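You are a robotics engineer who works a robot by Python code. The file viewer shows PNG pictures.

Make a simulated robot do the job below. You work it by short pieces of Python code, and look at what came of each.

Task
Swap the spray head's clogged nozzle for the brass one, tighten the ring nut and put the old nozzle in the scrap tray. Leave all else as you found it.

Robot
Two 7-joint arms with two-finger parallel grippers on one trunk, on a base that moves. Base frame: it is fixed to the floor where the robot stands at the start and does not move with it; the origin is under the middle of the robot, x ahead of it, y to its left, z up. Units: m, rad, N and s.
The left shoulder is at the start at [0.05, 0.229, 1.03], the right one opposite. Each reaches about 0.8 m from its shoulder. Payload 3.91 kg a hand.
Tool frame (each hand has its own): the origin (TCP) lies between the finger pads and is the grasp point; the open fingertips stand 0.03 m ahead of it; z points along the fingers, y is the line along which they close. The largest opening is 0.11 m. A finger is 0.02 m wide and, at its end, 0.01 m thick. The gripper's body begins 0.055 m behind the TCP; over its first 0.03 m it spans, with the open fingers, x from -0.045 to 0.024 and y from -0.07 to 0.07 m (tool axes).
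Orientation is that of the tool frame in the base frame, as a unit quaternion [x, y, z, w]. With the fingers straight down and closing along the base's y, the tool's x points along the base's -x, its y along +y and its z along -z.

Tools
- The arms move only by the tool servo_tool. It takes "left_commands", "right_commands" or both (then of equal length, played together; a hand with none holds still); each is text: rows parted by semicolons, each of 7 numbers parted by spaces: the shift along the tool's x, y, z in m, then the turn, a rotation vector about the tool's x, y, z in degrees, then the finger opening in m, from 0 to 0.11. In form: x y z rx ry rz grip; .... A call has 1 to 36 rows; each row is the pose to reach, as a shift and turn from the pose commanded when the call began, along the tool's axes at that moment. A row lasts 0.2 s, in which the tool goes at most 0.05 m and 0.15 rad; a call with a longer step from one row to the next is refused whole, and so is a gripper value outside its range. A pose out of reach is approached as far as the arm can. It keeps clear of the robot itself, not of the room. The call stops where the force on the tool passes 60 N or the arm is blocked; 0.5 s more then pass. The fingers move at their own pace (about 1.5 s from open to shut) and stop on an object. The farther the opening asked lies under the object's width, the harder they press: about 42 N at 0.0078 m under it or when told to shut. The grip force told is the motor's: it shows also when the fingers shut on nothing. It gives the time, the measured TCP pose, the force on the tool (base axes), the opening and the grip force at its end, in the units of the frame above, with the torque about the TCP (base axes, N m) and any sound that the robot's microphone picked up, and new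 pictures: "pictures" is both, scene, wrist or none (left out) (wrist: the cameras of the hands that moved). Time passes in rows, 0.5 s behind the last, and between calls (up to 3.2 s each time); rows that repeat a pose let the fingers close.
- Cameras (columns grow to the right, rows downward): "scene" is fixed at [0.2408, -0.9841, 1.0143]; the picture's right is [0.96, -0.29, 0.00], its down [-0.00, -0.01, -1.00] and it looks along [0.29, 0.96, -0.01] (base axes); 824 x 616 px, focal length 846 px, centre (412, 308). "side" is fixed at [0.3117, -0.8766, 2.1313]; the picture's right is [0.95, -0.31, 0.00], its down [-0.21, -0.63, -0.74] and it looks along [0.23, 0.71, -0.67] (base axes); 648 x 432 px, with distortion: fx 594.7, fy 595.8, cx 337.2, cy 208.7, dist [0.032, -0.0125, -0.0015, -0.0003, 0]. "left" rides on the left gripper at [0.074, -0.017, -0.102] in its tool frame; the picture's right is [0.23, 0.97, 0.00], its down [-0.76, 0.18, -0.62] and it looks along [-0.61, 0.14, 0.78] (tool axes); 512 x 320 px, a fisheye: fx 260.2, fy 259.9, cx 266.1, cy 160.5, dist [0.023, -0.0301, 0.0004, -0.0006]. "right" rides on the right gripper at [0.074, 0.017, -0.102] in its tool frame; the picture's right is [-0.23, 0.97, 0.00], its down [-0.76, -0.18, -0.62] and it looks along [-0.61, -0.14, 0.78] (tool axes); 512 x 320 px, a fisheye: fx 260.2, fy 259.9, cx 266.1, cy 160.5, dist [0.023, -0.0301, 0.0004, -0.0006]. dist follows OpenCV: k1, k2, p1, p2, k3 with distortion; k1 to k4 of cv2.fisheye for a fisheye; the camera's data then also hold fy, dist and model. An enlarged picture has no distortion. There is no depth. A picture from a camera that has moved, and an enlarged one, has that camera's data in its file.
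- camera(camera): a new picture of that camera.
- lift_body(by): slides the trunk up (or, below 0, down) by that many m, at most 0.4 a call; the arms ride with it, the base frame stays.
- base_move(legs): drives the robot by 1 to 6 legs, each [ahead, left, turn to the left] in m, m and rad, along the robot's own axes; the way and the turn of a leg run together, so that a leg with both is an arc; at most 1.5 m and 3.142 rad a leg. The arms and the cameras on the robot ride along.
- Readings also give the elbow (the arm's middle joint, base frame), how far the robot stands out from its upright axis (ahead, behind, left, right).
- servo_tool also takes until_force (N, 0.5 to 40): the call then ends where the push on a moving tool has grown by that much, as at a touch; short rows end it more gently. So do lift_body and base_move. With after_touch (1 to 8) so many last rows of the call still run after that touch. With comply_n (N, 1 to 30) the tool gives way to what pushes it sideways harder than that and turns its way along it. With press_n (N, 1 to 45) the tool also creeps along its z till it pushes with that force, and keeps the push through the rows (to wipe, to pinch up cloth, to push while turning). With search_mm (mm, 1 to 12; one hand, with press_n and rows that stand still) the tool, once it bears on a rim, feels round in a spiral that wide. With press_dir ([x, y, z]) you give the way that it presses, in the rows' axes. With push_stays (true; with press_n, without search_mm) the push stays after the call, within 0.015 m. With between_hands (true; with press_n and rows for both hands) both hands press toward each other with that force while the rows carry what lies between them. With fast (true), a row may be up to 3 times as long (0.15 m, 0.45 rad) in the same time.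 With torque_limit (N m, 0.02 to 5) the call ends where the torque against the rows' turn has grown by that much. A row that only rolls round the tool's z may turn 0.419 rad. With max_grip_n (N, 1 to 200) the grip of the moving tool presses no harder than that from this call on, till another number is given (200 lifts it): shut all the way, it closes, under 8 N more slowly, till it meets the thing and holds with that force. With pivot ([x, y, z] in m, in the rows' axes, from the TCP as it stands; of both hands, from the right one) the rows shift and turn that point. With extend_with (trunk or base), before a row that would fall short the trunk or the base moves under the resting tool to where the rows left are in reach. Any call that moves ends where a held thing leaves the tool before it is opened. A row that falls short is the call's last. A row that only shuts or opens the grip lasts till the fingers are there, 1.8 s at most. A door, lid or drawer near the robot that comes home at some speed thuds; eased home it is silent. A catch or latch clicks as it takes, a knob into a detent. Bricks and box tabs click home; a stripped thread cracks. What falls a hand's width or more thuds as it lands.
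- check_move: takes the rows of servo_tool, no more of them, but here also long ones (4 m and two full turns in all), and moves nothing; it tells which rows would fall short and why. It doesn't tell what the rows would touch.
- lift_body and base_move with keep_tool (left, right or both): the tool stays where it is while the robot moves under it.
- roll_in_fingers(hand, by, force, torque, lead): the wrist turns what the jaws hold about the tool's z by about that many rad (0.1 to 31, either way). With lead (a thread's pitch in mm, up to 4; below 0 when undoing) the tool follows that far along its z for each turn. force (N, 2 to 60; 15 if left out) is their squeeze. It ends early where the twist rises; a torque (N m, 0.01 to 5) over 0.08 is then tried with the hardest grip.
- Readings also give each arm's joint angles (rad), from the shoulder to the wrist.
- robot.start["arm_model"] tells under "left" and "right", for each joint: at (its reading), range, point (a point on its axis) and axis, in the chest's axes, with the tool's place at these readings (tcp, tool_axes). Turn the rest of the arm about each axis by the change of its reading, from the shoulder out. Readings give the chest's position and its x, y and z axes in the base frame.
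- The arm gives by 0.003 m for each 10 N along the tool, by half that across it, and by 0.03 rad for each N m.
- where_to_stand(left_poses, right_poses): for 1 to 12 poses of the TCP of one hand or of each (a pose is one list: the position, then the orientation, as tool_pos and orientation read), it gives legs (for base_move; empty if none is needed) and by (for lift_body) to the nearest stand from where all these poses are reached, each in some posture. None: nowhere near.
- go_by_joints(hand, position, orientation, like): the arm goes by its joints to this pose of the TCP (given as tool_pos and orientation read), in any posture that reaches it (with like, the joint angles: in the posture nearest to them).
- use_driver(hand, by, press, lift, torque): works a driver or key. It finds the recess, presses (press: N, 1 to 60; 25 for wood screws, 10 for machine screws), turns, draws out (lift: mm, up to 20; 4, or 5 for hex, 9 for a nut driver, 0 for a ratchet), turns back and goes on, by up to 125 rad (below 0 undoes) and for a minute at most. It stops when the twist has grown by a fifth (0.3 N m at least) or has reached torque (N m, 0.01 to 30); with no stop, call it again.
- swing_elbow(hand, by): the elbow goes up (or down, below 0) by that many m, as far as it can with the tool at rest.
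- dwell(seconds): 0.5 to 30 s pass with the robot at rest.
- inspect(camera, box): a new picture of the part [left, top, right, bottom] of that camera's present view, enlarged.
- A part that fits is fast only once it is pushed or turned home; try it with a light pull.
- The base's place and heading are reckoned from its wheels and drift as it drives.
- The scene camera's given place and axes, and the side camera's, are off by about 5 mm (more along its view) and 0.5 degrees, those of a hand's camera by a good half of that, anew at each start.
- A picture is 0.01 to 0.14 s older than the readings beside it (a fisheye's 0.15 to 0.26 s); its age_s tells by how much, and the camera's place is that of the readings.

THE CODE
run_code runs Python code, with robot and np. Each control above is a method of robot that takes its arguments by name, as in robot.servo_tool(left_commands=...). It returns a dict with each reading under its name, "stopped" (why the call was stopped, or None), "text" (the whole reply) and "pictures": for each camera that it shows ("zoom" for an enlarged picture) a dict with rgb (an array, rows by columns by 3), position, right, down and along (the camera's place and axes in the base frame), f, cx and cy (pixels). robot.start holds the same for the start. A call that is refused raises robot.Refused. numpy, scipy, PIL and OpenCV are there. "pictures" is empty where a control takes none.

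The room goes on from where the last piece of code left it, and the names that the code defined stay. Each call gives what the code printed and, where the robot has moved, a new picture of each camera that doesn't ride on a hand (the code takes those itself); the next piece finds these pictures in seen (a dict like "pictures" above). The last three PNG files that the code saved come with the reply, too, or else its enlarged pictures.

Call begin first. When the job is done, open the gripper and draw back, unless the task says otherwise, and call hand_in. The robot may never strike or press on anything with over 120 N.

Request:
begin()

```text
The code runs in /workdir/runs/start0.
t: 0.0
left_tool_pos: [0.3039, 0.3999, 1.1162]
left_orientation: [0.0, 1.0, -0.001, 0.0]
left_wrist_force: [-0.9, 0.8, 0.4]
left_torque: [0.01, 0.01, 0.0]
left_gripper_width: 0.11
left_grasp_force: 0.0
left_joint angles: [0.192, 2.136, 0.314, 1.794, 2.265, -1.885, 0.375]
left_elbow: [0.0392, 0.488, 1.2001]
right_tool_pos: [0.4539, 0.0245, 1.1205]
right_orientation: [-0.001, 1.0, 0.0, 0.0]
right_wrist_force: [0.1, -0.4, 0.2]
right_torque: [0.03, 0.01, 0.0]
right_gripper_width: 0.1099
right_grasp_force: 0.1
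right_joint angles: [2.051, 0.003, -1.33, 1.009, 1.881, -2.011, 1.134]
right_elbow: [0.3235, -0.2086, 1.1794]
trunk travel left (down, up): [-0.25, 0.253]
robot x, y, heading: [0.0004, -0.0024, -0.0]
stands out: [0.499, 0.295, 0.559, 0.295]
chest position: [0.0012, 0.0004, 1.0301]
chest axes: [[1.0, 0.0, 0.0], [0.0, 1.0, 0.0], [0.0, 0.0, 1.0]]
at 0 s; pictures: scene, side
```

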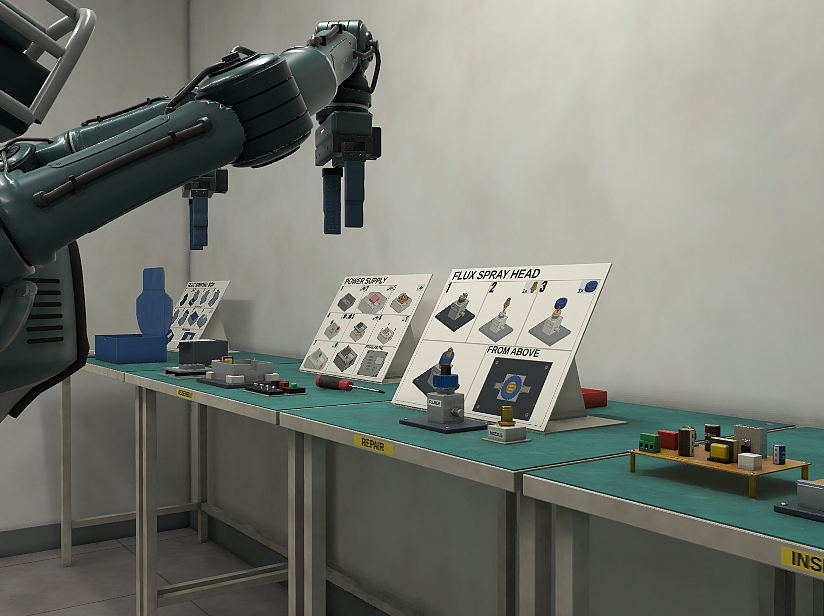

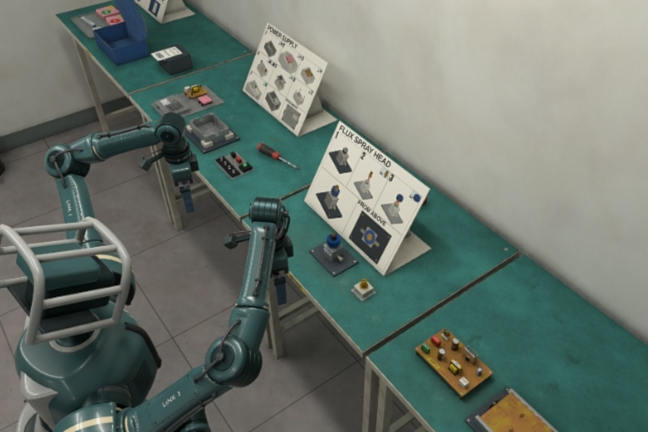

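```python
from PIL import Image
import cv2
def save(p,name):
    Image.fromarray(p['rgb'].astype(np.uint8)).save(name)
r=robot.inspect(camera='scene',box=[390,255,620,440]); save(r['pictures']['zoom'],'a.png')
print(r['text'])
r=robot.inspect(camera='scene',box=[390,335,540,450]); save(r['pictures']['zoom'],'b.png')
r=robot.inspect(camera='side',box=[290,110,460,310]); save(r['pictures']['zoom'],'c.png')
print(robot.start.keys())
print(robot.start['arm_model'])
for k,p in robot.start['pictures'].items(): print(k,{a:b for a,b in p.items() if a!='rgb'})
```

```text
3.33 times; it has an f, cx and cy of its own
dict_keys(['stopped', 'text', 't', 'left_tool_pos', 'left_orientation', 'left_wrist_force', 'left_torque', 'left_gripper_width', 'left_grasp_force', 'left_joint angles', 'left_elbow', 'right_tool_pos', 'right_orientation', 'right_wrist_force', 'right_torque', 'right_gripper_width', 'right_grasp_force', 'right_joint angles', 'right_elbow', 'trunk travel left (down, up)', 'robot x, y, heading', 'stands out', 'chest position', 'chest axes', 'pictures', 'arm_model'])
{'left': {'at': [0.19111, 2.13593, 0.31416, 1.79437, 2.26614, -1.8853, 0.37559], 'range': [[-1.15192, 2.96706], [-0.40143, 2.56563], [-2.56563, 2.56563], [0.03491, 2.51327], [-2.86234, 2.86234], [-2.00713, 2.00713], [-3.00197, 3.00197]], 'point': [[0.05, 0.1646, 0.0], [0.05, 0.229, 0.0], [0.0405, 0.3075, 0.0489], [0.0361, 0.4875, 0.1717], [0.123, 0.4698, 0.2136], [0.3035, 0.3986, 0.2768], [0.3035, 0.3986, 0.2218]], 'axis': [[0.0, -1.0, 0.0], [0.9818, 0.0, 0.19], [0.1018, -0.8445, -0.5258], [0.4561, 0.5093, -0.7298], [-0.8847, 0.3487, -0.3095], [-0.3666, -0.9304, -0.0005], [-0.0003, -0.0004, 1.0]], 'slides': [False, False, False, False, False, False, False], 'tcp': [0.3035, 0.3987, 0.0868], 'tool_axes': [[-1.0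, -0.0002, -0.0003], [-0.0002, 1.0, 0.0004], [0.0003, 0.0004, -1.0]]}, 'right': {'at': [2.05006, 0.00297, -1.33081, 1.0088, 1.88181, -2.00992, 1.13499], 'range': [[-1.15192, 2.96706], [-0.40143, 2.56563], [-2.56563, 2.56563], [0.03491, 2.51327], [-2.86234, 2.86234], [-2.00713, 2.00713], [-3.00197, 3.00197]], 'point': [[0.05, -0.1646, 0.0], [0.05, -0.229, 0.0], [0.1325, -0.2293, 0.0429], [0.3229, -0.2105, 0.1472], [0.3758, -0.1421, 0.1935], [0.4538, 0.0252, 0.2803], [0.4538, 0.0252, 0.2253]], 'axis': [[0.0, -1.0, 0.0], [0.4611, 0.0, -0.8874], [0.8874, -0.0029, 0.4611], [-0.4485, -0.2377, 0.8616], [0.3822, 0.8204, 0.4253], [0.9065, -0.4223, 0.0], [0.0001, 0.0, -1.0]], 'slides': [False, False, False, False, False, False, False], 'tcp': [0.4538, 0.0252, 0.0903], 'tool_axes': [[-1.0, 0.0001, -0.0001], [0.0001, 1.0, 0.0], [0.0001, 0.0, -1.0]]}}
scene {'position': array([ 0.2408, -0.9841,  1.0143]), 'right': array([ 0.9582, -0.286 ,  0.    ]), 'down': array([-0.004 , -0.0132, -0.9999]), 'along': array([ 0.286 ,  0.9581, -0.0138]), 'f': 846.2, 'cx': 412.0, 'cy': 308.0, 'age_s': 0.05}
right {'position': array([0.3796, 0.0408, 1.2242]), 'right': array([ 2.280e-01,  9.736e-01, -8.000e-04]), 'down': array([ 0.7611, -0.1777,  0.6237]), 'along': array([ 0.6071, -0.1429, -0.7816]), 'f': 260.2, 'cx': 266.1, 'cy': 160.5, 'fy': 259.9, 'dist': array([ 0.023 , -0.0301,  0.0004, -0.0006]), 'model': 'fisheye', 'age_s': 0.193}
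left {'position': array([0.2302, 0.3833, 1.2193]), 'right': array([-2.292e-01,  9.734e-01,  2.000e-04]), 'down': array([0.7616, 0.1792, 0.6228]), 'along': array([ 0.6062,  0.1429, -0.7824]), 'f': 260.2, 'cx': 266.1, 'cy': 160.5, 'fy': 259.9, 'dist': array([ 0.023 , -0.0301,  0.0004, -0.0006]), 'model': 'fisheye', 'age_s': 0.183}
side {'position': array([ 0.3117, -0.8766,  2.1313]), 'right': array([ 0.9492, -0.3147,  0.    ]), 'down': array([-0.2101, -0.6338, -0.7444]), 'along': array([ 0.2343,  0.7066, -0.6678]), 'f': 594.7, 'cx': 337.2, 'cy': 208.7, 'fy': 595.8, 'dist': array([ 0.032 , -0.0125, -0.0015, -0.0003,  0.    ]), 'model': 'radial', 'age_s': 0.043}
at 0 s; pictures: a.png, b.png, c.png
```

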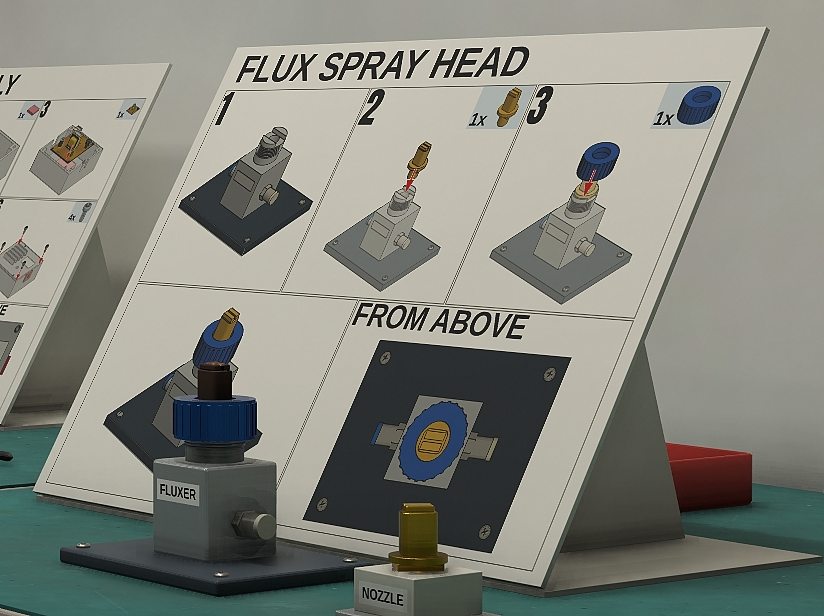

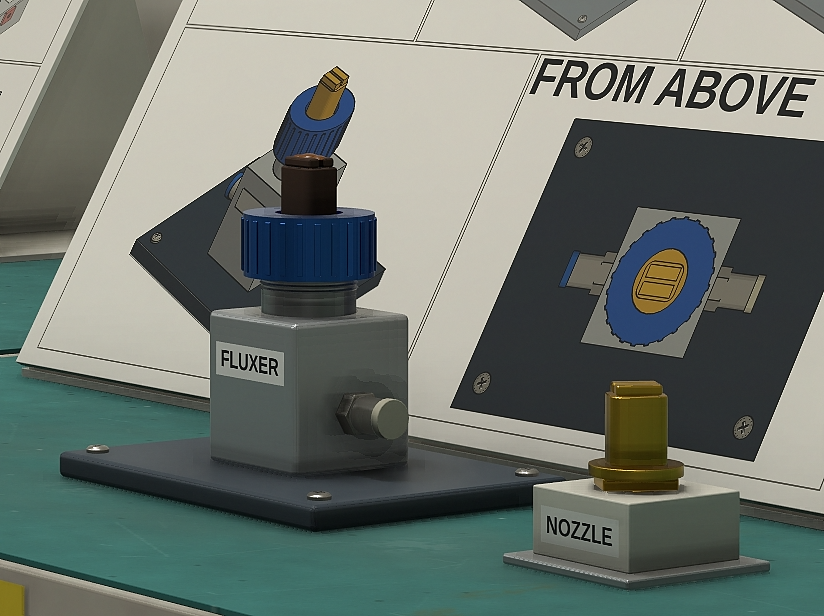

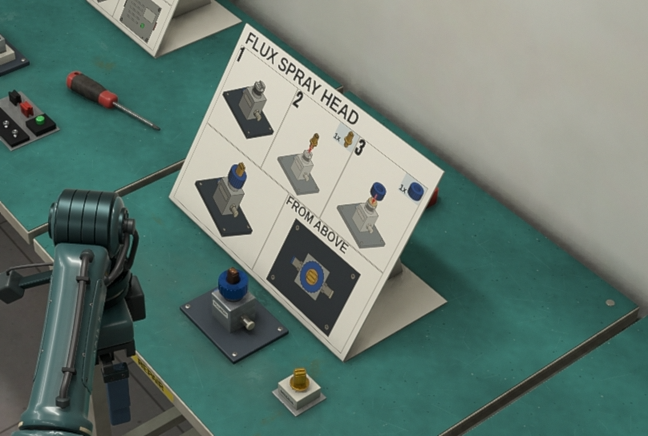

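```python
r=robot.inspect(camera='scene',box=[430,275,520,345]); save(r['pictures']['zoom'],'a.png')
r=robot.inspect(camera='scene',box=[480,275,610,350]); save(r['pictures']['zoom'],'b.png')
r=robot.inspect(camera='scene',box=[465,345,565,445]); save(r['pictures']['zoom'],'c.png')
```

```text
at 0 s; pictures: a.png, b.png, c.png
```

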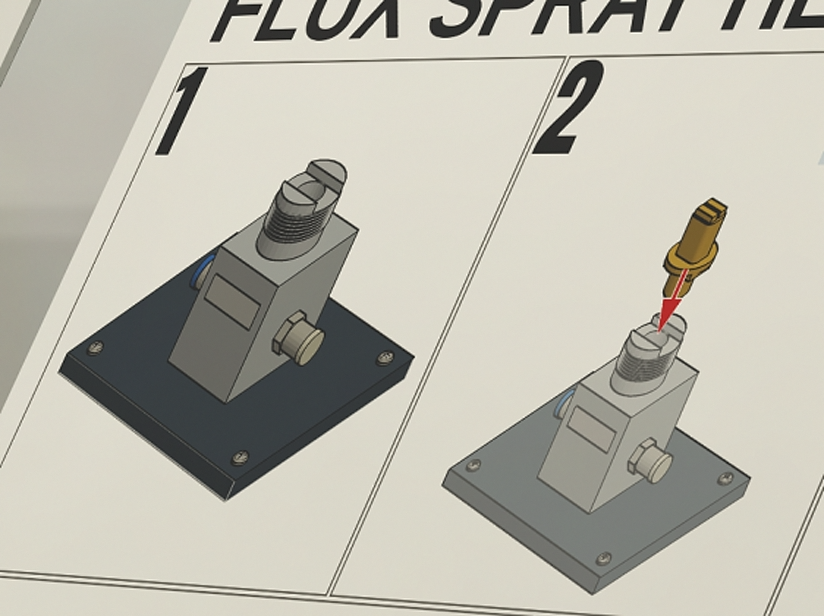

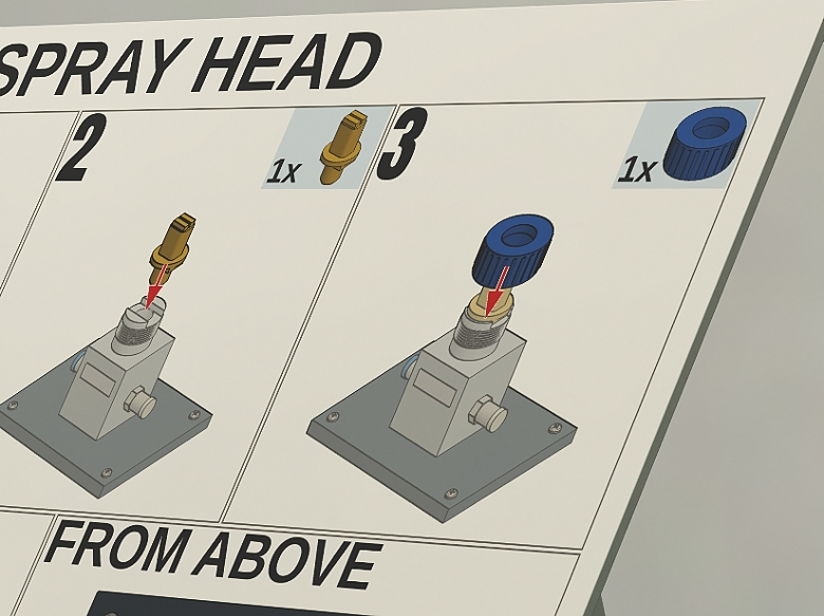

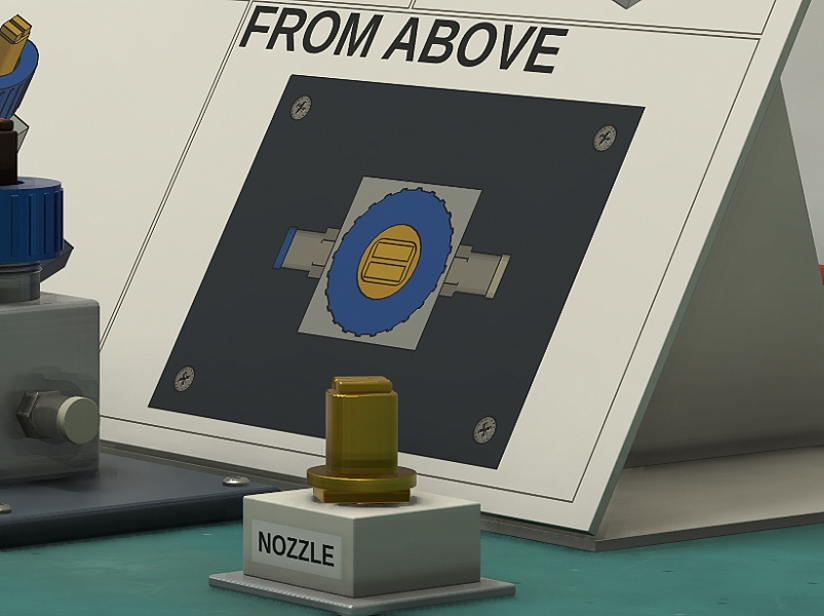

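```python
r=robot.camera(camera='right'); save(r['pictures']['right'],'a.png')
r=robot.camera(camera='left'); save(r['pictures']['left'],'b.png')
r=robot.inspect(camera='scene',box=[480,370,640,450]); save(r['pictures']['zoom'],'c.png')
```

```text
at 0 s; pictures: a.png, b.png, c.png
```

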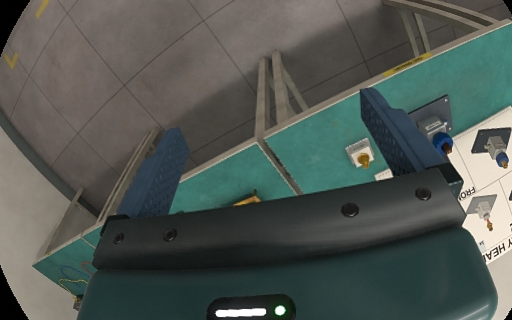

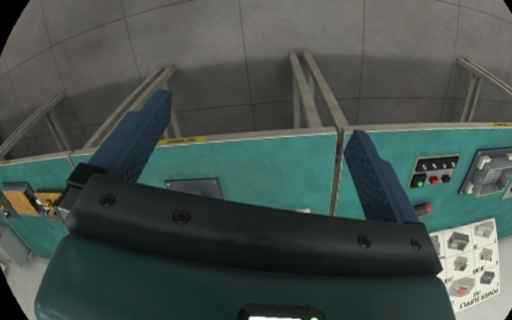

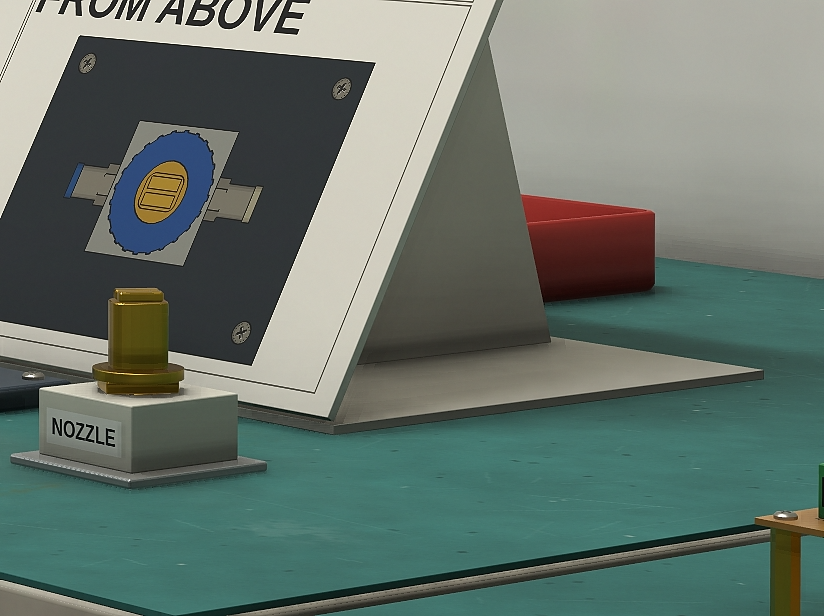

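```python
from scipy.spatial.transform import Rotation as Rot
np.set_printoptions(precision=4,suppress=True)
def ray(p,u,v):
    fx=p['f']; fy=p.get('fy',fx)
    K=np.array([[fx,0,p['cx']],[0,fy,p['cy']],[0,0,1.]])
    pt=np.array([[[u,v]]],float)
    m=p.get('model')
    if m=='fisheye':
        x,y=cv2.fisheye.undistortPoints(pt,K,np.array(p['dist'],float))[0,0]
    elif m=='radial':
        x,y=cv2.undistortPoints(pt,K,np.array(p['dist'],float))[0,0]
    else:
        x,y=(u-p['cx'])/fx,(v-p['cy'])/fy
    d=x*np.array(p['right'])+y*np.array(p['down'])+np.array(p['along'])
    return np.array(p['position'],float),d/np.linalg.norm(d)
def proj(p,X):
    d=np.array(X,float)-p['position']
    c=np.array([d@p['right'],d@p['down'],d@p['along']])
    fx=p['f']; fy=p.get('fy',fx)
    K=np.array([[fx,0,p['cx']],[0,fy,p['cy']],[0,0,1.]])
    m=p.get('model')
    if m=='fisheye':
        return cv2.fisheye.projectPoints(c.reshape(1,1,3),np.zeros(3),np.zeros(3),K,np.array(p['dist'],float))[0].ravel()
    if m=='radial':
        return cv2.projectPoints(c.reshape(1,1,3),np.zeros(3),np.zeros(3),K,np.array(p['dist'],float))[0].ravel()
    return np.array([fx*c[0]/c[2]+p['cx'],fy*c[1]/c[2]+p['cy']])
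def tri(*rays):
    A=np.zeros((3,3));b=np.zeros(3)
    for o,d in rays:
        M=np.eye(3)-np.outer(d,d);A+=M;b+=M@o
    X=np.linalg.solve(A,b)
    return X,np.array([np.linalg.norm(np.cross(X-o,d)) for o,d in rays])
def onz(p,u,v,z):
    o,d=ray(p,u,v); return o+d*(z-o[2])/d[2]
S=robot.start['pictures']['scene'];D=robot.start['pictures']['side']
zs=robot.inspect(camera='scene',box=[390,335,540,450])['pictures']['zoom']
zd=robot.inspect(camera='side',box=[300,225,390,310])['pictures']['zoom']
save(zd,'a.png')
print({a:b for a,b in zs.items() if a!='rgb'}, zd['rgb'].shape)
for n,a,b in [('old top',(446.5,364),(333,235.5)),('new top',(506,407),(363.5,283)),('card TR',(612,263),(431,188)),('card TL',(453,269),(339,121)),('card BR',(543,431),(385,276)),('card BL',(392,403),(305,203)),('plate front',(447,431),(334,276)),('plate left',(400,420),(309,252))]:
    print(n,tri(ray(S,*a),ray(D,*b)))
```

```text
{'position': array([ 0.2408, -0.9841,  1.0143]), 'right': array([ 0.9582, -0.286 ,  0.    ]), 'down': array([-0.004 , -0.0132, -0.9999]), 'along': array([ 0.286 ,  0.9581, -0.0138]), 'f': 4532.8, 'cx': 128.1, 'cy': -144.6, 'age_s': 0.05} (436, 648, 3)
old top (array([0.6904, 0.3148, 0.9043]), array([0.0032, 0.0032]))
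new top (array([0.7285, 0.1565, 0.8527]), array([0.0039, 0.0039]))
card TR (array([0.9553, 0.2492, 1.0689]), array([0.0043, 0.0043]))
card TL (array([0.8177, 0.6433, 1.0699]), array([0.0038, 0.0038]))
card BR (array([0.8111, 0.1999, 0.8072]), array([0.0064, 0.0064]))
card BL (array([0.6759, 0.5863, 0.8084]), array([0.0063, 0.0063]))
plate front (array([0.6694, 0.2468, 0.8065]), array([0.0046, 0.0046]))
plate left (array([0.6263, 0.3617, 0.8092]), array([0.0043, 0.0043]))
at 0 s; pictures: a.png
```

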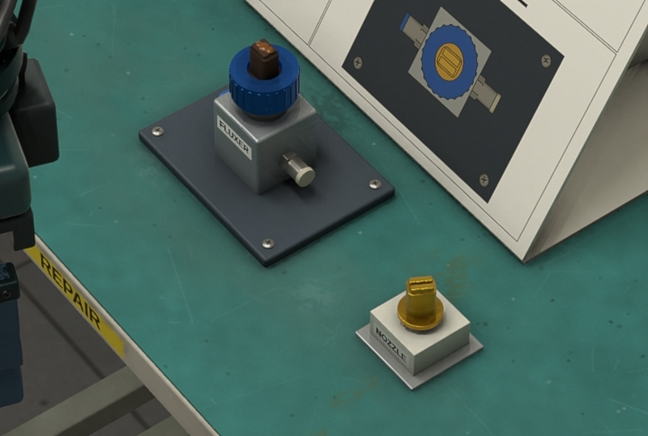

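```python
for n,a,b in [('bench corner R',(520,472),(363.5,354)),('bench corner L',(279,412),(238,217))]:
    print(n,tri(ray(S,*a),ray(D,*b)))
for z in (0.795,0.80,0.805):
    print(z,'tray corner',onz(S,607,406,z),'side edge',onz(D,363.5,354,z),onz(D,238,217,z),onz(D,519,254,z))
zd2=robot.inspect(camera='side',box=[400,170,490,270])['pictures']['zoom']; save(zd2,'a.png')
zd3=robot.inspect(camera='side',box=[40,0,260,190])['pictures']['zoom']; save(zd3,'b.png')
zd4=robot.inspect(camera='side',box=[400,300,648,432])['pictures']['zoom']; save(zd4,'c.png')
print(onz(D,427,199,0.83))
```

```text
bench corner R (array([ 0.664 , -0.0319,  0.7991]), array([0.0009, 0.0009]))
bench corner L (array([0.4548, 0.5981, 0.7983]), array([0.0008, 0.0008]))
0.795 tray corner [1.0976 0.523  0.795 ] side edge [ 0.6658 -0.0296  0.795 ] [0.4559 0.6016 0.795 ] [1.2484 0.1611 0.795 ]
0.8 tray corner [1.0781 0.4887 0.8   ] side edge [ 0.6645 -0.0328  0.8   ] [0.4554 0.596  0.8   ] [1.2449 0.1572 0.8   ]
0.805 tray corner [1.0585 0.4543 0.805 ] side edge [ 0.6632 -0.036   0.805 ] [0.4548 0.5905 0.805 ] [1.2414 0.1533 0.805 ]
[1.0677 0.4519 0.83  ]
at 0 s; pictures: a.png, b.png, c.png
```

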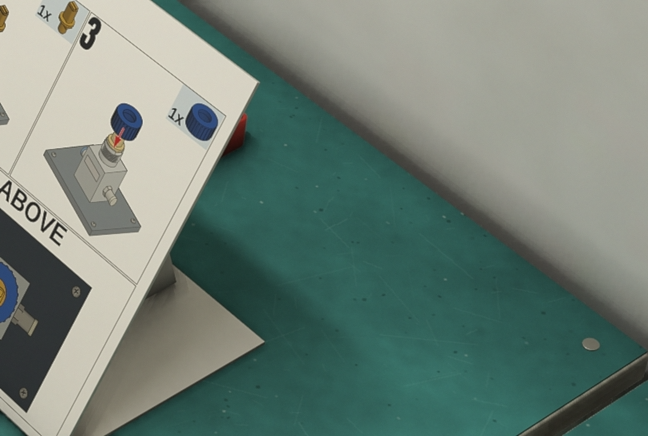

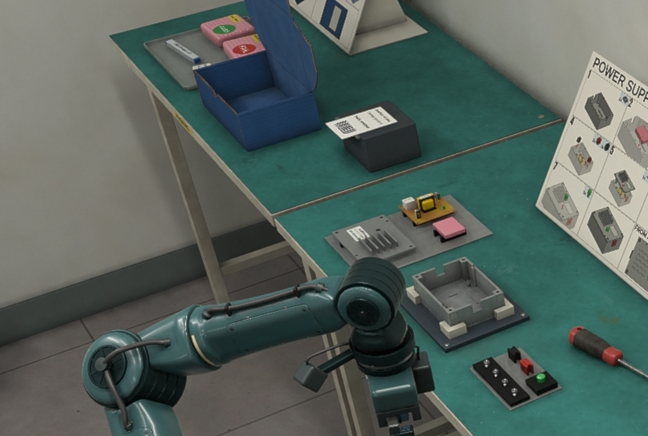

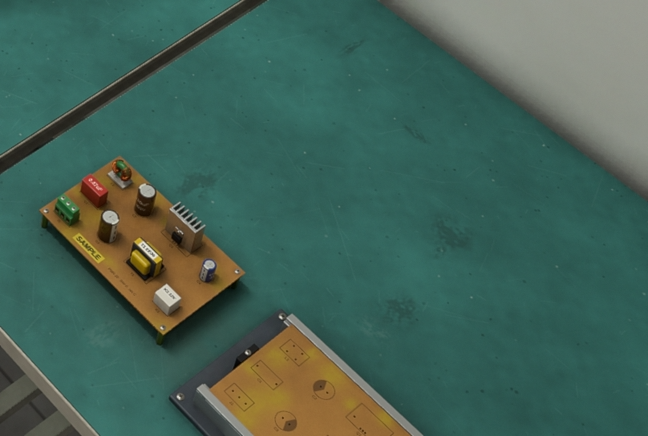

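```python
r=robot.base_move(legs=[[0,0,0.321],[0.22,0.10,0]])
print(r['text'])
last=r
r=robot.camera(camera='right'); save(r['pictures']['right'],'a.png')
r=robot.camera(camera='left'); save(r['pictures']['left'],'b.png')
```

```text
t: 3.0
left_tool_pos: [0.3417, 0.639, 1.117]
left_orientation: [-0.159, 0.987, 0.0, 0.0]
left_wrist_force: [-0.1, 0.3, -0.3]
left_torque: [-0.03, 0.0, 0.0]
left_gripper_width: 0.11
left_grasp_force: 0.0
left_joint angles: [0.192, 2.136, 0.314, 1.794, 2.265, -1.885, 0.375]
left_elbow: [0.061, 0.6381, 1.203]
right_tool_pos: [0.6026, 0.332, 1.1205]
right_orientation: [-0.159, 0.987, 0.0, 0.0]
right_wrist_force: [-0.1, -0.4, 0.2]
right_torque: [0.03, 0.02, -0.04]
right_gripper_width: 0.1099
right_grasp_force: 0.0
right_joint angles: [2.051, 0.003, -1.33, 1.009, 1.881, -2.011, 1.134]
right_elbow: [0.5535, 0.0676, 1.1753]
trunk travel left (down, up): [-0.25, 0.253]
robot x, y, heading: [0.1794, 0.1694, 0.32]
stands out: [0.499, 0.295, 0.559, 0.295]
chest position: [0.1793, 0.1653, 1.0304]
chest axes: [[0.949, 0.3153, -0.0002], [-0.3153, 0.949, -0.0002], [0.0002, 0.0002, 1.0]]
at 3 s; pictures: scene, side, a.png, b.png
```

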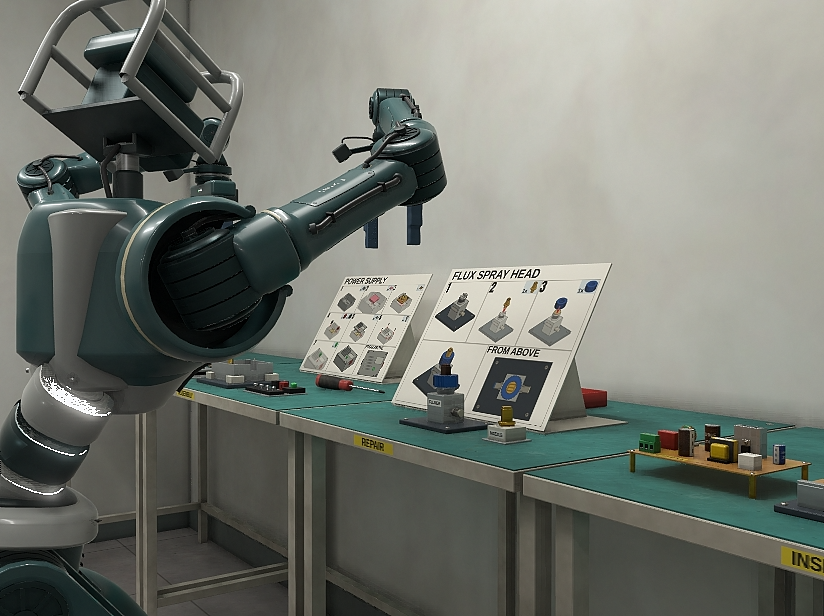

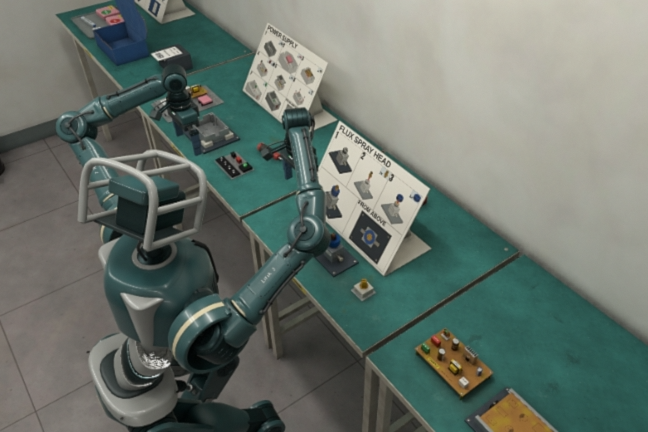

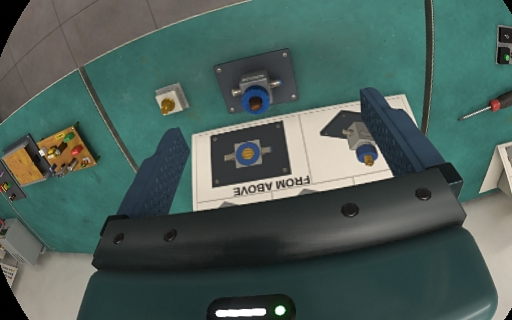

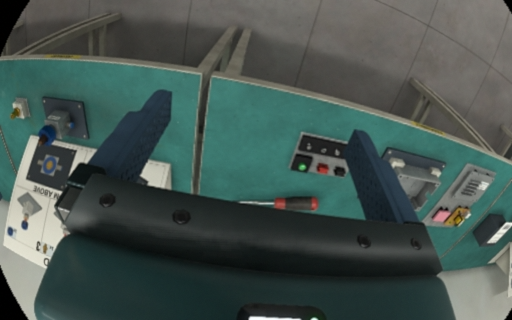

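```python
H=0.321
N=np.array([np.cos(H),np.sin(H),0]);T=np.array([-np.sin(H),np.cos(H),0]);Z=np.array([0,0,1.])
def W(a,b,z): return a*N+b*T+z*Z
def AB(X): return np.array([X@N,X@T,X[2]])
def Rdown(yaw_deg=0,tilt=0):
    # yaw relative to bench normal; tilt>0 leans the fingers forward
    R0=Rot.from_quat([0,1,0,0])
    return Rot.from_euler('z',H+np.radians(yaw_deg))*Rot.from_euler('y',-np.radians(tilt))*R0
grip={'left':0.11,'right':0.11}
def upd(r):
    global last
    if 'right_tool_pos' in r: last=r
    return r
def pose(h): return np.array(last[h+'_tool_pos']),Rot.from_quat(last[h+'_orientation'])
def brief(r,h):
    p=np.array(r[h+'_tool_pos']);R=Rot.from_quat(r[h+'_orientation'])
    e=(R*Rdown().inv()).as_rotvec(degrees=True)
    print(h,'t',r['t'],'stop:',r['stopped'],'ab',AB(p),'rot',np.round(e,2),'F',r[h+'_wrist_force'],'Tq',r[h+'_torque'],'w',r[h+'_gripper_width'],'g',r[h+'_grasp_force'],'q',r[h+'_joint angles'])
    for l in r['text'].split('\n'):
        if not l.startswith(('left_','right_','t:','trunk','robot x','stands','chest')): print('   >',l)
def fmt(rows): return '; '.join(' '.join('%.5f'%v for v in row) for row in rows)
def mkrows(h,P,R=None,g=None,step=0.03,ang=0.12,hold=0,nmin=1):
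    p0,R0=pose(h)
    if R is None: R=R0
    if g is None: g=grip[h]
    d=R0.inv().apply(np.array(P)-p0); rv=(R0.inv()*R).as_rotvec()
    n=max(nmin,int(np.ceil(np.linalg.norm(d)/step)),int(np.ceil(np.linalg.norm(rv)/ang)))
    rows=[list(d*k/n)+list(np.degrees(rv*k/n))+[g] for k in range(1,n+1)]
    rows+= [rows[-1]]*hold
    return rows
def go(h,P,R=None,g=None,step=0.03,ang=0.12,hold=1,nmin=1,quiet=False,**kw):
    rows=mkrows(h,P,R,g,step,ang,hold,nmin)
    assert len(rows)<=36,len(rows)
    if g is not None: grip[h]=g
    r=upd(robot.servo_tool(**{h+'_commands':fmt(rows)},**kw))
    if not quiet or r['stopped']: brief(r,h)
    return r
def chk(h,P,R=None):
    rows=mkrows(h,P,R)
    print(robot.check_move(**{h+'_commands':fmt(rows)})['text'])
def cam(c,name=None):
    p=robot.camera(camera=c)['pictures'][c]
    if name: save(p,name)
    return p
def zoom(c,box,name=None):
    p=robot.inspect(camera=c,box=[int(round(b)) for b in box])['pictures']['zoom']
    if name: save(p,name)
    return p
def zoomat(c,X,half,name=None,asp=None):
    p=cam(c); u,v=proj(p,X)
    hh,ww=p['rgb'].shape[:2]
    hv=half*hh/ww
    return zoom(c,[max(0,u-half),max(0,v-hv),min(ww,u+half),min(hh,v+hv)],name)
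z1=zoom('right',[200,40,320,125],'a.png')
print({a:b for a,b in z1.items() if a!='rgb'}, z1['rgb'].shape)
z2=zoom('right',[190,110,330,200],'b.png')
chk('right',W(0.85,0.15,1.22),Rdown(0,35))
```

```text
{'position': array([0.5263, 0.3253, 1.2229]), 'right': array([-0.0906,  0.9959, -0.0005]), 'down': array([0.7779, 0.0712, 0.6244]), 'along': array([ 0.6219,  0.0562, -0.7811]), 'f': 1013.7, 'cx': 282.7, 'cy': 583.7, 'age_s': 0.196} (512, 512, 3)
right hand would fall short: row 5, 6, 7 (row 5: the arm would meet the robot's body; short by 0.023 m and 0.07 rad; the last pose is in reach with the trunk moved by 0.2 m; with extend_with the robot looks for a place from which the rows are in reach)
at 3 s; pictures: scene, side, a.png, b.png
```

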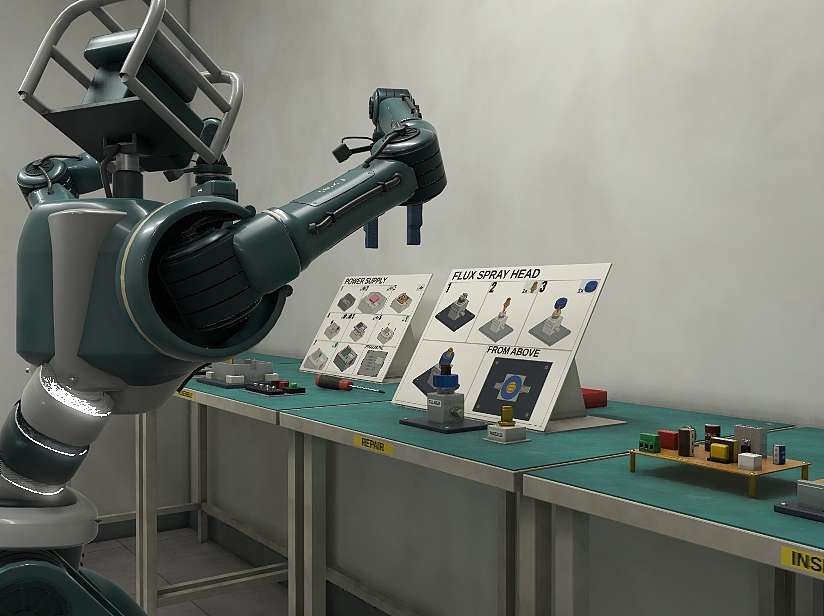

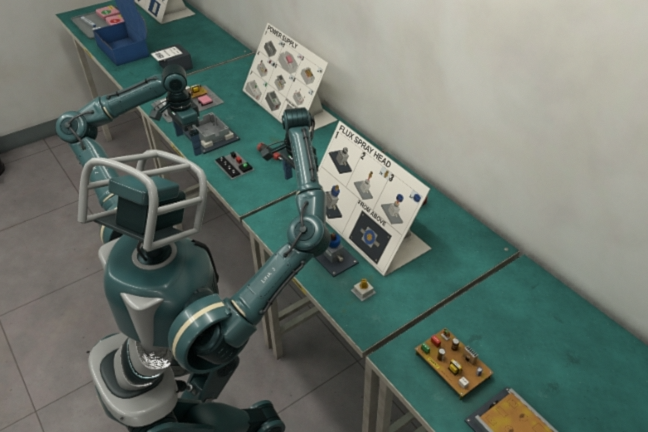

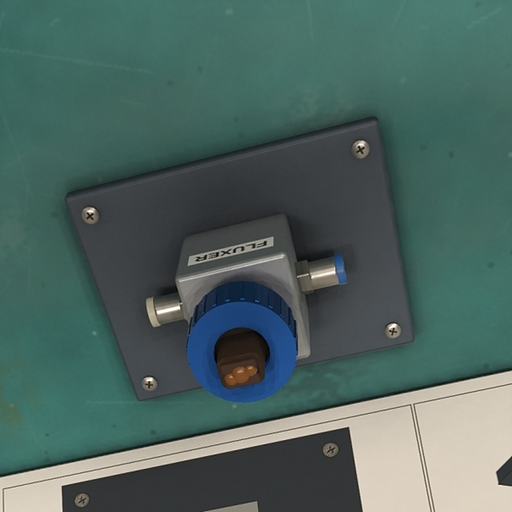

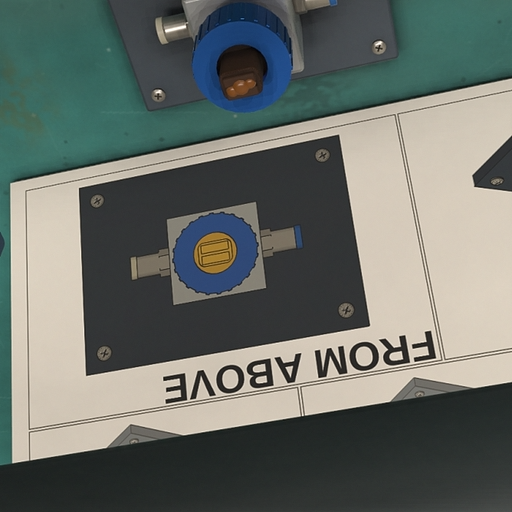

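```python
r=upd(robot.lift_body(by=0.2)); brief(r,'right')
chk('right',W(0.95,0.05,1.22),Rdown(0,10))
chk('right',W(1.0,0.0,1.2),Rdown(0,10))
```

```text
right t 6.1 stop: None ab [0.6759 0.1261 1.3197] rot [ 0.    0.   -0.09] F [0.4, 0.4, 0.2] Tq [-0.03, 0.0, -0.02] w 0.1099 g 0.0 q [2.046, 0.003, -1.325, 1.011, 1.876, -2.014, 1.138]
right hand would fall short: row 6, 7, 8, 9, 10, 11 (row 6: joint 4 at its end (1 is at the shoulder); short by 0.014 m and 0.0 rad; no clear posture reaches the last pose from here; it does with the base 0.2 m ahead and 0.0 to the left; with extend_with the robot looks for a place from which the rows are in reach)
right hand would fall short: row 6, 7, 8, 9, 10, 11, 12, 13 (row 6: the arm is stretched; short by 0.007 m and 0.0 rad; no clear posture reaches the last pose from here; it does with the base 0.2 m ahead and 0.0 to the left; with extend_with the robot looks for a place from which the rows are in reach)
at 6 s; pictures: scene, side
```

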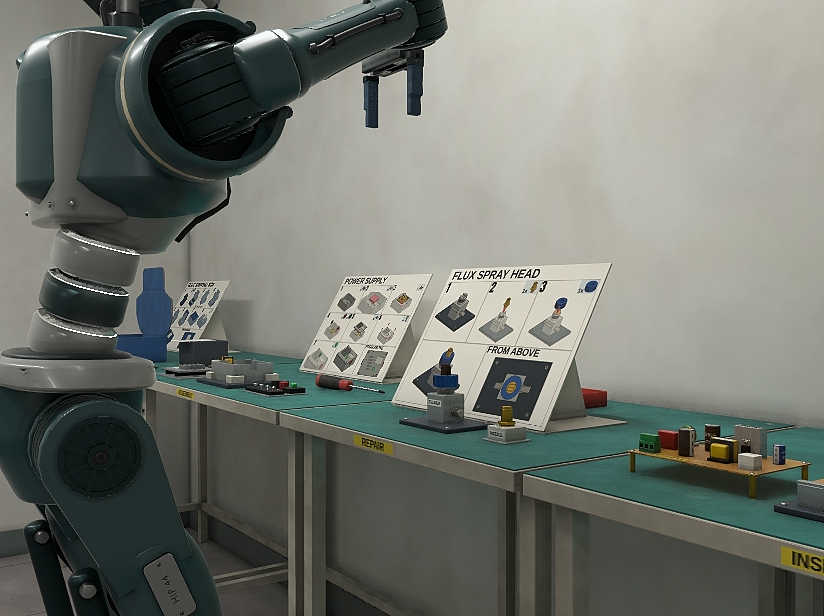

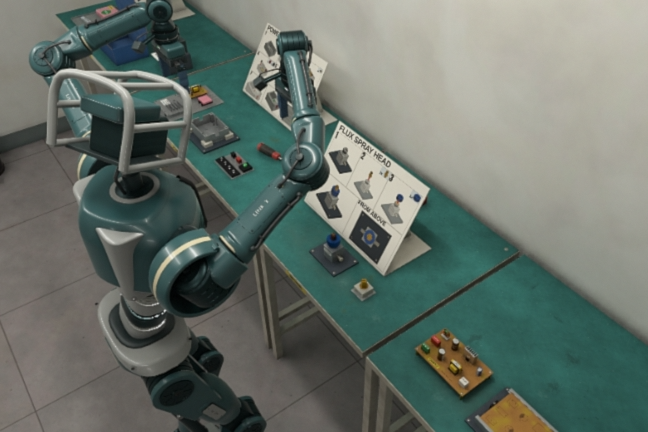

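```python
def roll(h,deg,g=None,stepdeg=20,**kw):
    if g is None: g=grip[h]
    n=int(np.ceil(abs(deg)/stepdeg))
    rows=[[0,0,0,0,0,deg*k/n,g] for k in range(1,n+1)]
    rows.append(rows[-1])
    r=upd(robot.servo_tool(**{h+'_commands':fmt(rows)},**kw)); brief(r,h); return r
go('right',W(0.72,-0.05,1.27),Rdown(0,15))
roll('right',-170)
Rv=Rdown(0,48)*Rot.from_euler('z',-170,degrees=True)
chk('right',W(0.97,-0.08,1.22),Rv)
```

```text
right t 8.1 stop: None ab [ 0.7206 -0.0482  1.2699] rot [  4.77 -14.36   0.3 ] F [-0.2, -0.5, -0.1] Tq [0.01, 0.02, -0.01] w 0.1099 g 0.1 q [2.093, 0.593, -1.587, 1.555, 1.785, -1.7, 0.972]
   > right joints allow a turn about the tool's z of: [2.094, -3.84]
right t 10.5 stop: None ab [ 0.7207 -0.0508  1.271 ] rot [-20.72  -8.72 168.65] F [0.0, -0.1, 0.2] Tq [-0.03, -0.01, 0.04] w 0.1099 g 0.0 q [1.991, 0.583, -1.436, 1.548, 1.698, -1.796, -1.979]
   > right joints allow a turn about the tool's z of: [5.061, -0.873]
every row is in reach
at 11 s; pictures: scene, side
```

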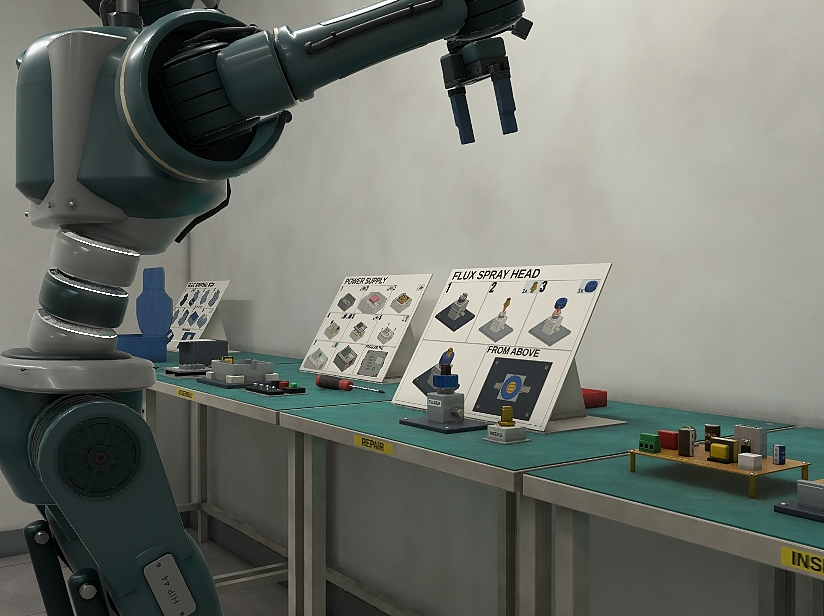

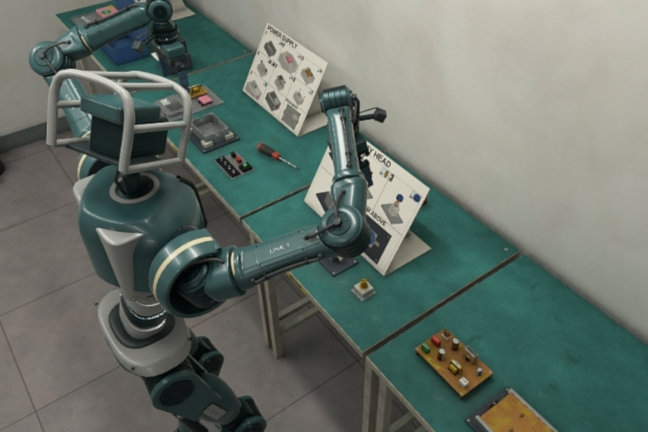

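```python
Rv=Rdown(0,60)*Rot.from_euler('z',-170,degrees=True)
chk('right',W(1.0,-0.1,1.22),Rv)
go('right',W(1.0,-0.1,1.22),Rv)
pt=cam('right','a.png')
print(AB(pt['position']),proj(pt,W(1.1,0.15,0.81)))
zt=zoomat('right',W(1.1,0.15,0.81),60,'b.png')
```

```text
every row is in reach
right t 13.1 stop: None ab [ 0.9986 -0.0991  1.218 ] rot [-78.62 -33.98 148.59] F [-0.3, -0.8, -0.5] Tq [0.04, 0.03, -0.02] w 0.1099 g 0.1 q [1.7, 0.382, -1.532, 0.88, 1.007, -0.826, -2.265]
   > right joints allow a turn about the tool's z of: [6.283, -0.698]
[ 0.9454 -0.1321  1.3311] [216.7304 206.6932]
at 13 s; pictures: scene, side, a.png, b.png
```

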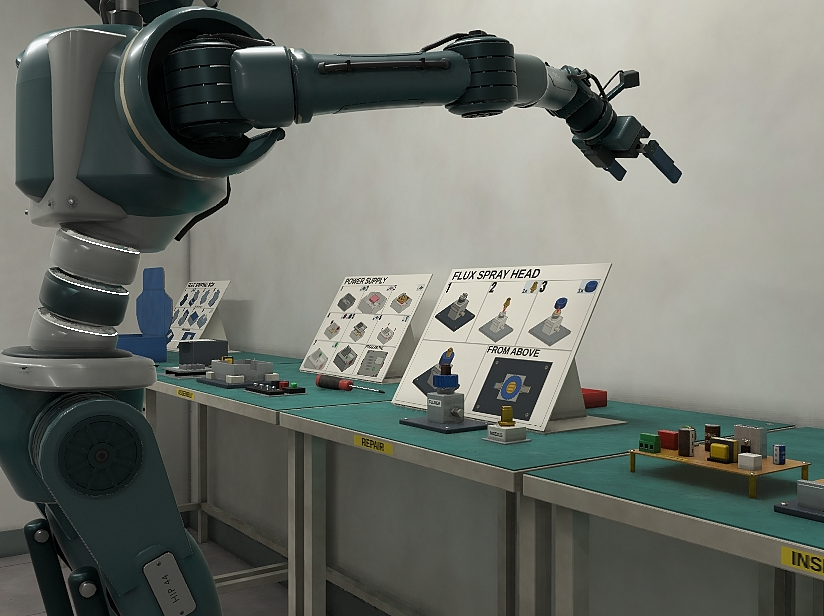

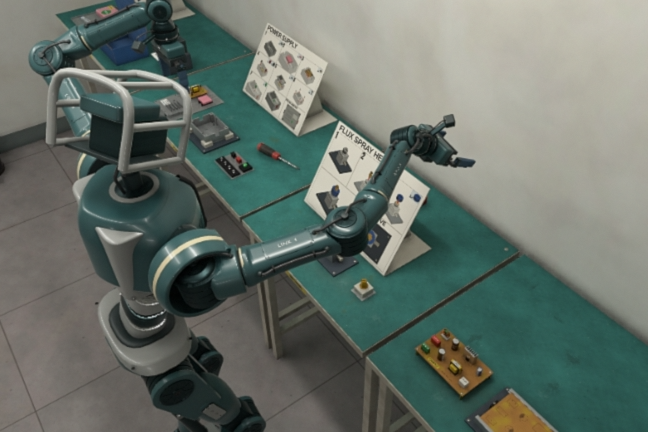

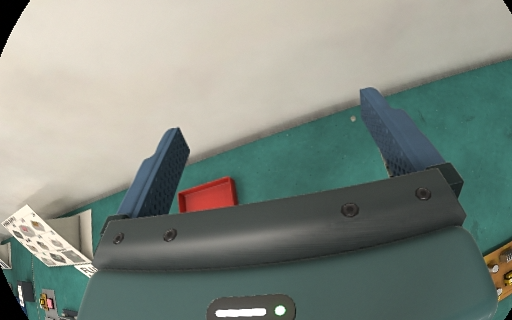

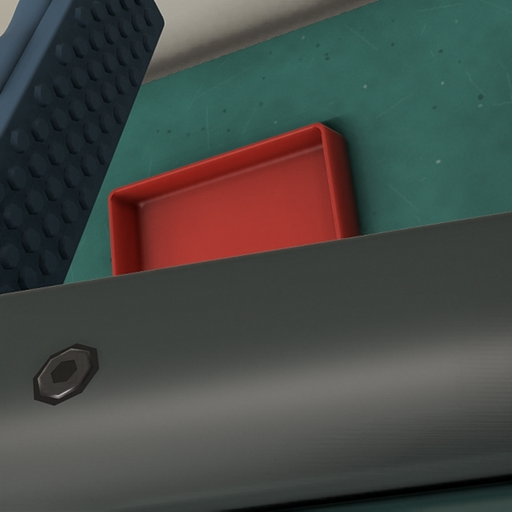

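```python
Rv=Rdown(0,40)*Rot.from_euler('z',-170,degrees=True)
chk('right',W(0.97,-0.12,1.15),Rv)
go('right',W(0.97,-0.12,1.15),Rv)
pt2=cam('right','a.png')
print(AB(pt2['position']))
zt2=zoomat('right',W(1.08,0.15,0.81),65,'b.png')
for uv in [(321,123),(108,192)]: print(AB(onz(zt,*uv,0.83)))
```

```text
every row is in reach
right t 14.0 stop: None ab [ 0.9731 -0.1193  1.1505] rot [-53.74 -23.79 160.32] F [0.7, -0.7, -0.5] Tq [-0.01, -0.05, 0.01] w 0.1099 g 0.0 q [1.674, 0.361, -1.539, 0.766, 1.293, -1.047, -2.499]
   > right joints allow a turn about the tool's z of: [5.585, -0.524]
[ 0.9589 -0.1494  1.2752]
[1.1548 0.0981 0.83  ]
[1.1549 0.2444 0.83  ]
at 14 s; pictures: scene, side, a.png, b.png
```

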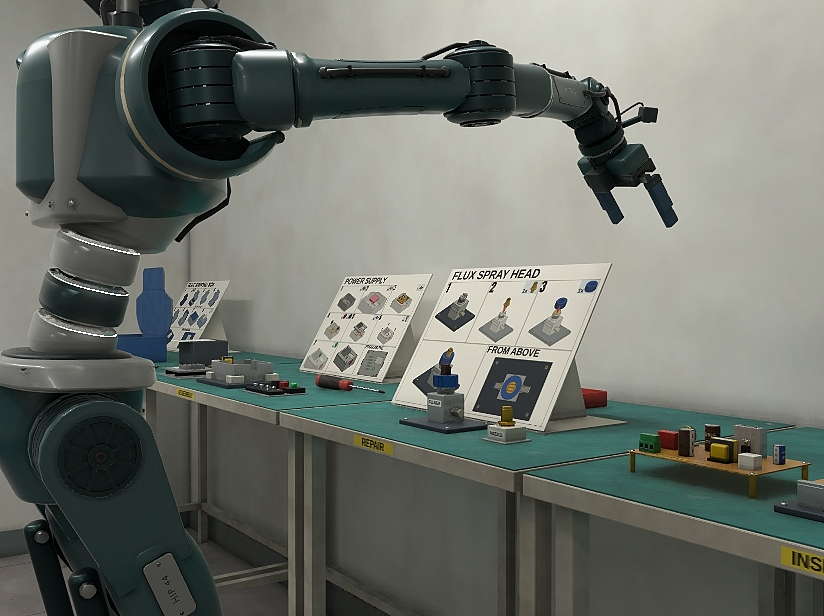

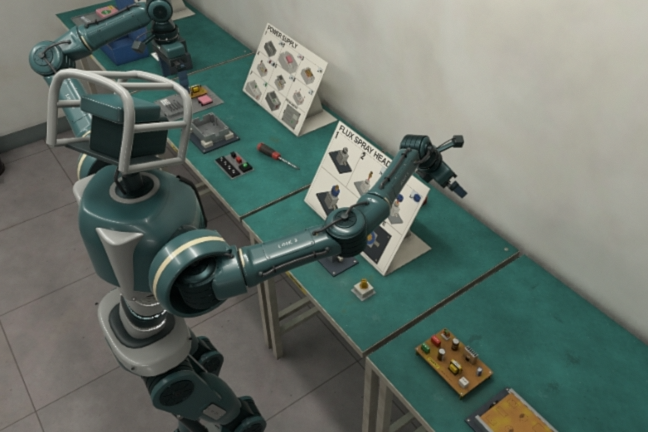

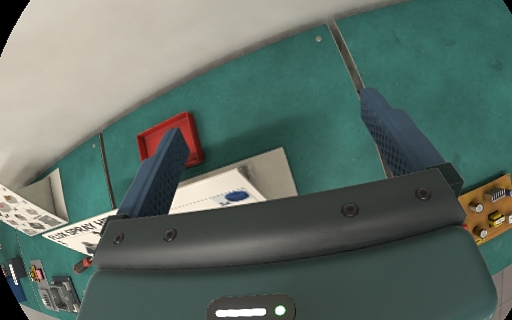

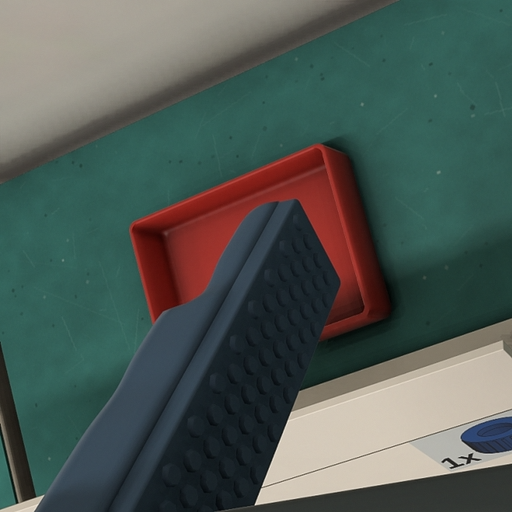

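```python
p0,R0=pose('right')
go('right',p0,R0,g=0.0,hold=0)
zt3=zoomat('right',W(1.08,0.17,0.81),50,'a.png')
for uv in [(321,144),(130,224),(367,319)]: print(AB(onz(zt2,*uv,0.83)))
print(AB(tri(ray(zt,321,123),ray(zt2,321,144))[0]), AB(onz(pt2,283,147,0.803)))
print(AB(tri(ray(S,607,390.5),ray(zt2,321,144))[0]))
```

```text
right t 15.8 stop: None ab [ 0.9729 -0.1192  1.1506] rot [-53.59 -23.77 160.37] F [-0.1, 0.2, -0.4] Tq [0.02, 0.02, -0.01] w 0.0 g 32.1 q [1.672, 0.361, -1.538, 0.764, 1.293, -1.049, -2.499]
   > right joints allow a turn about the tool's z of: [5.585, -0.524]
[1.1322 0.0924 0.83  ]
[1.1323 0.2332 0.83  ]
[1.0269 0.0959 0.83  ]
[1.1194 0.0656 0.8896] [ 1.0034 -0.0673  0.803 ]
[1.1311 0.0861 0.8372]
at 16 s; pictures: scene, side, a.png
```

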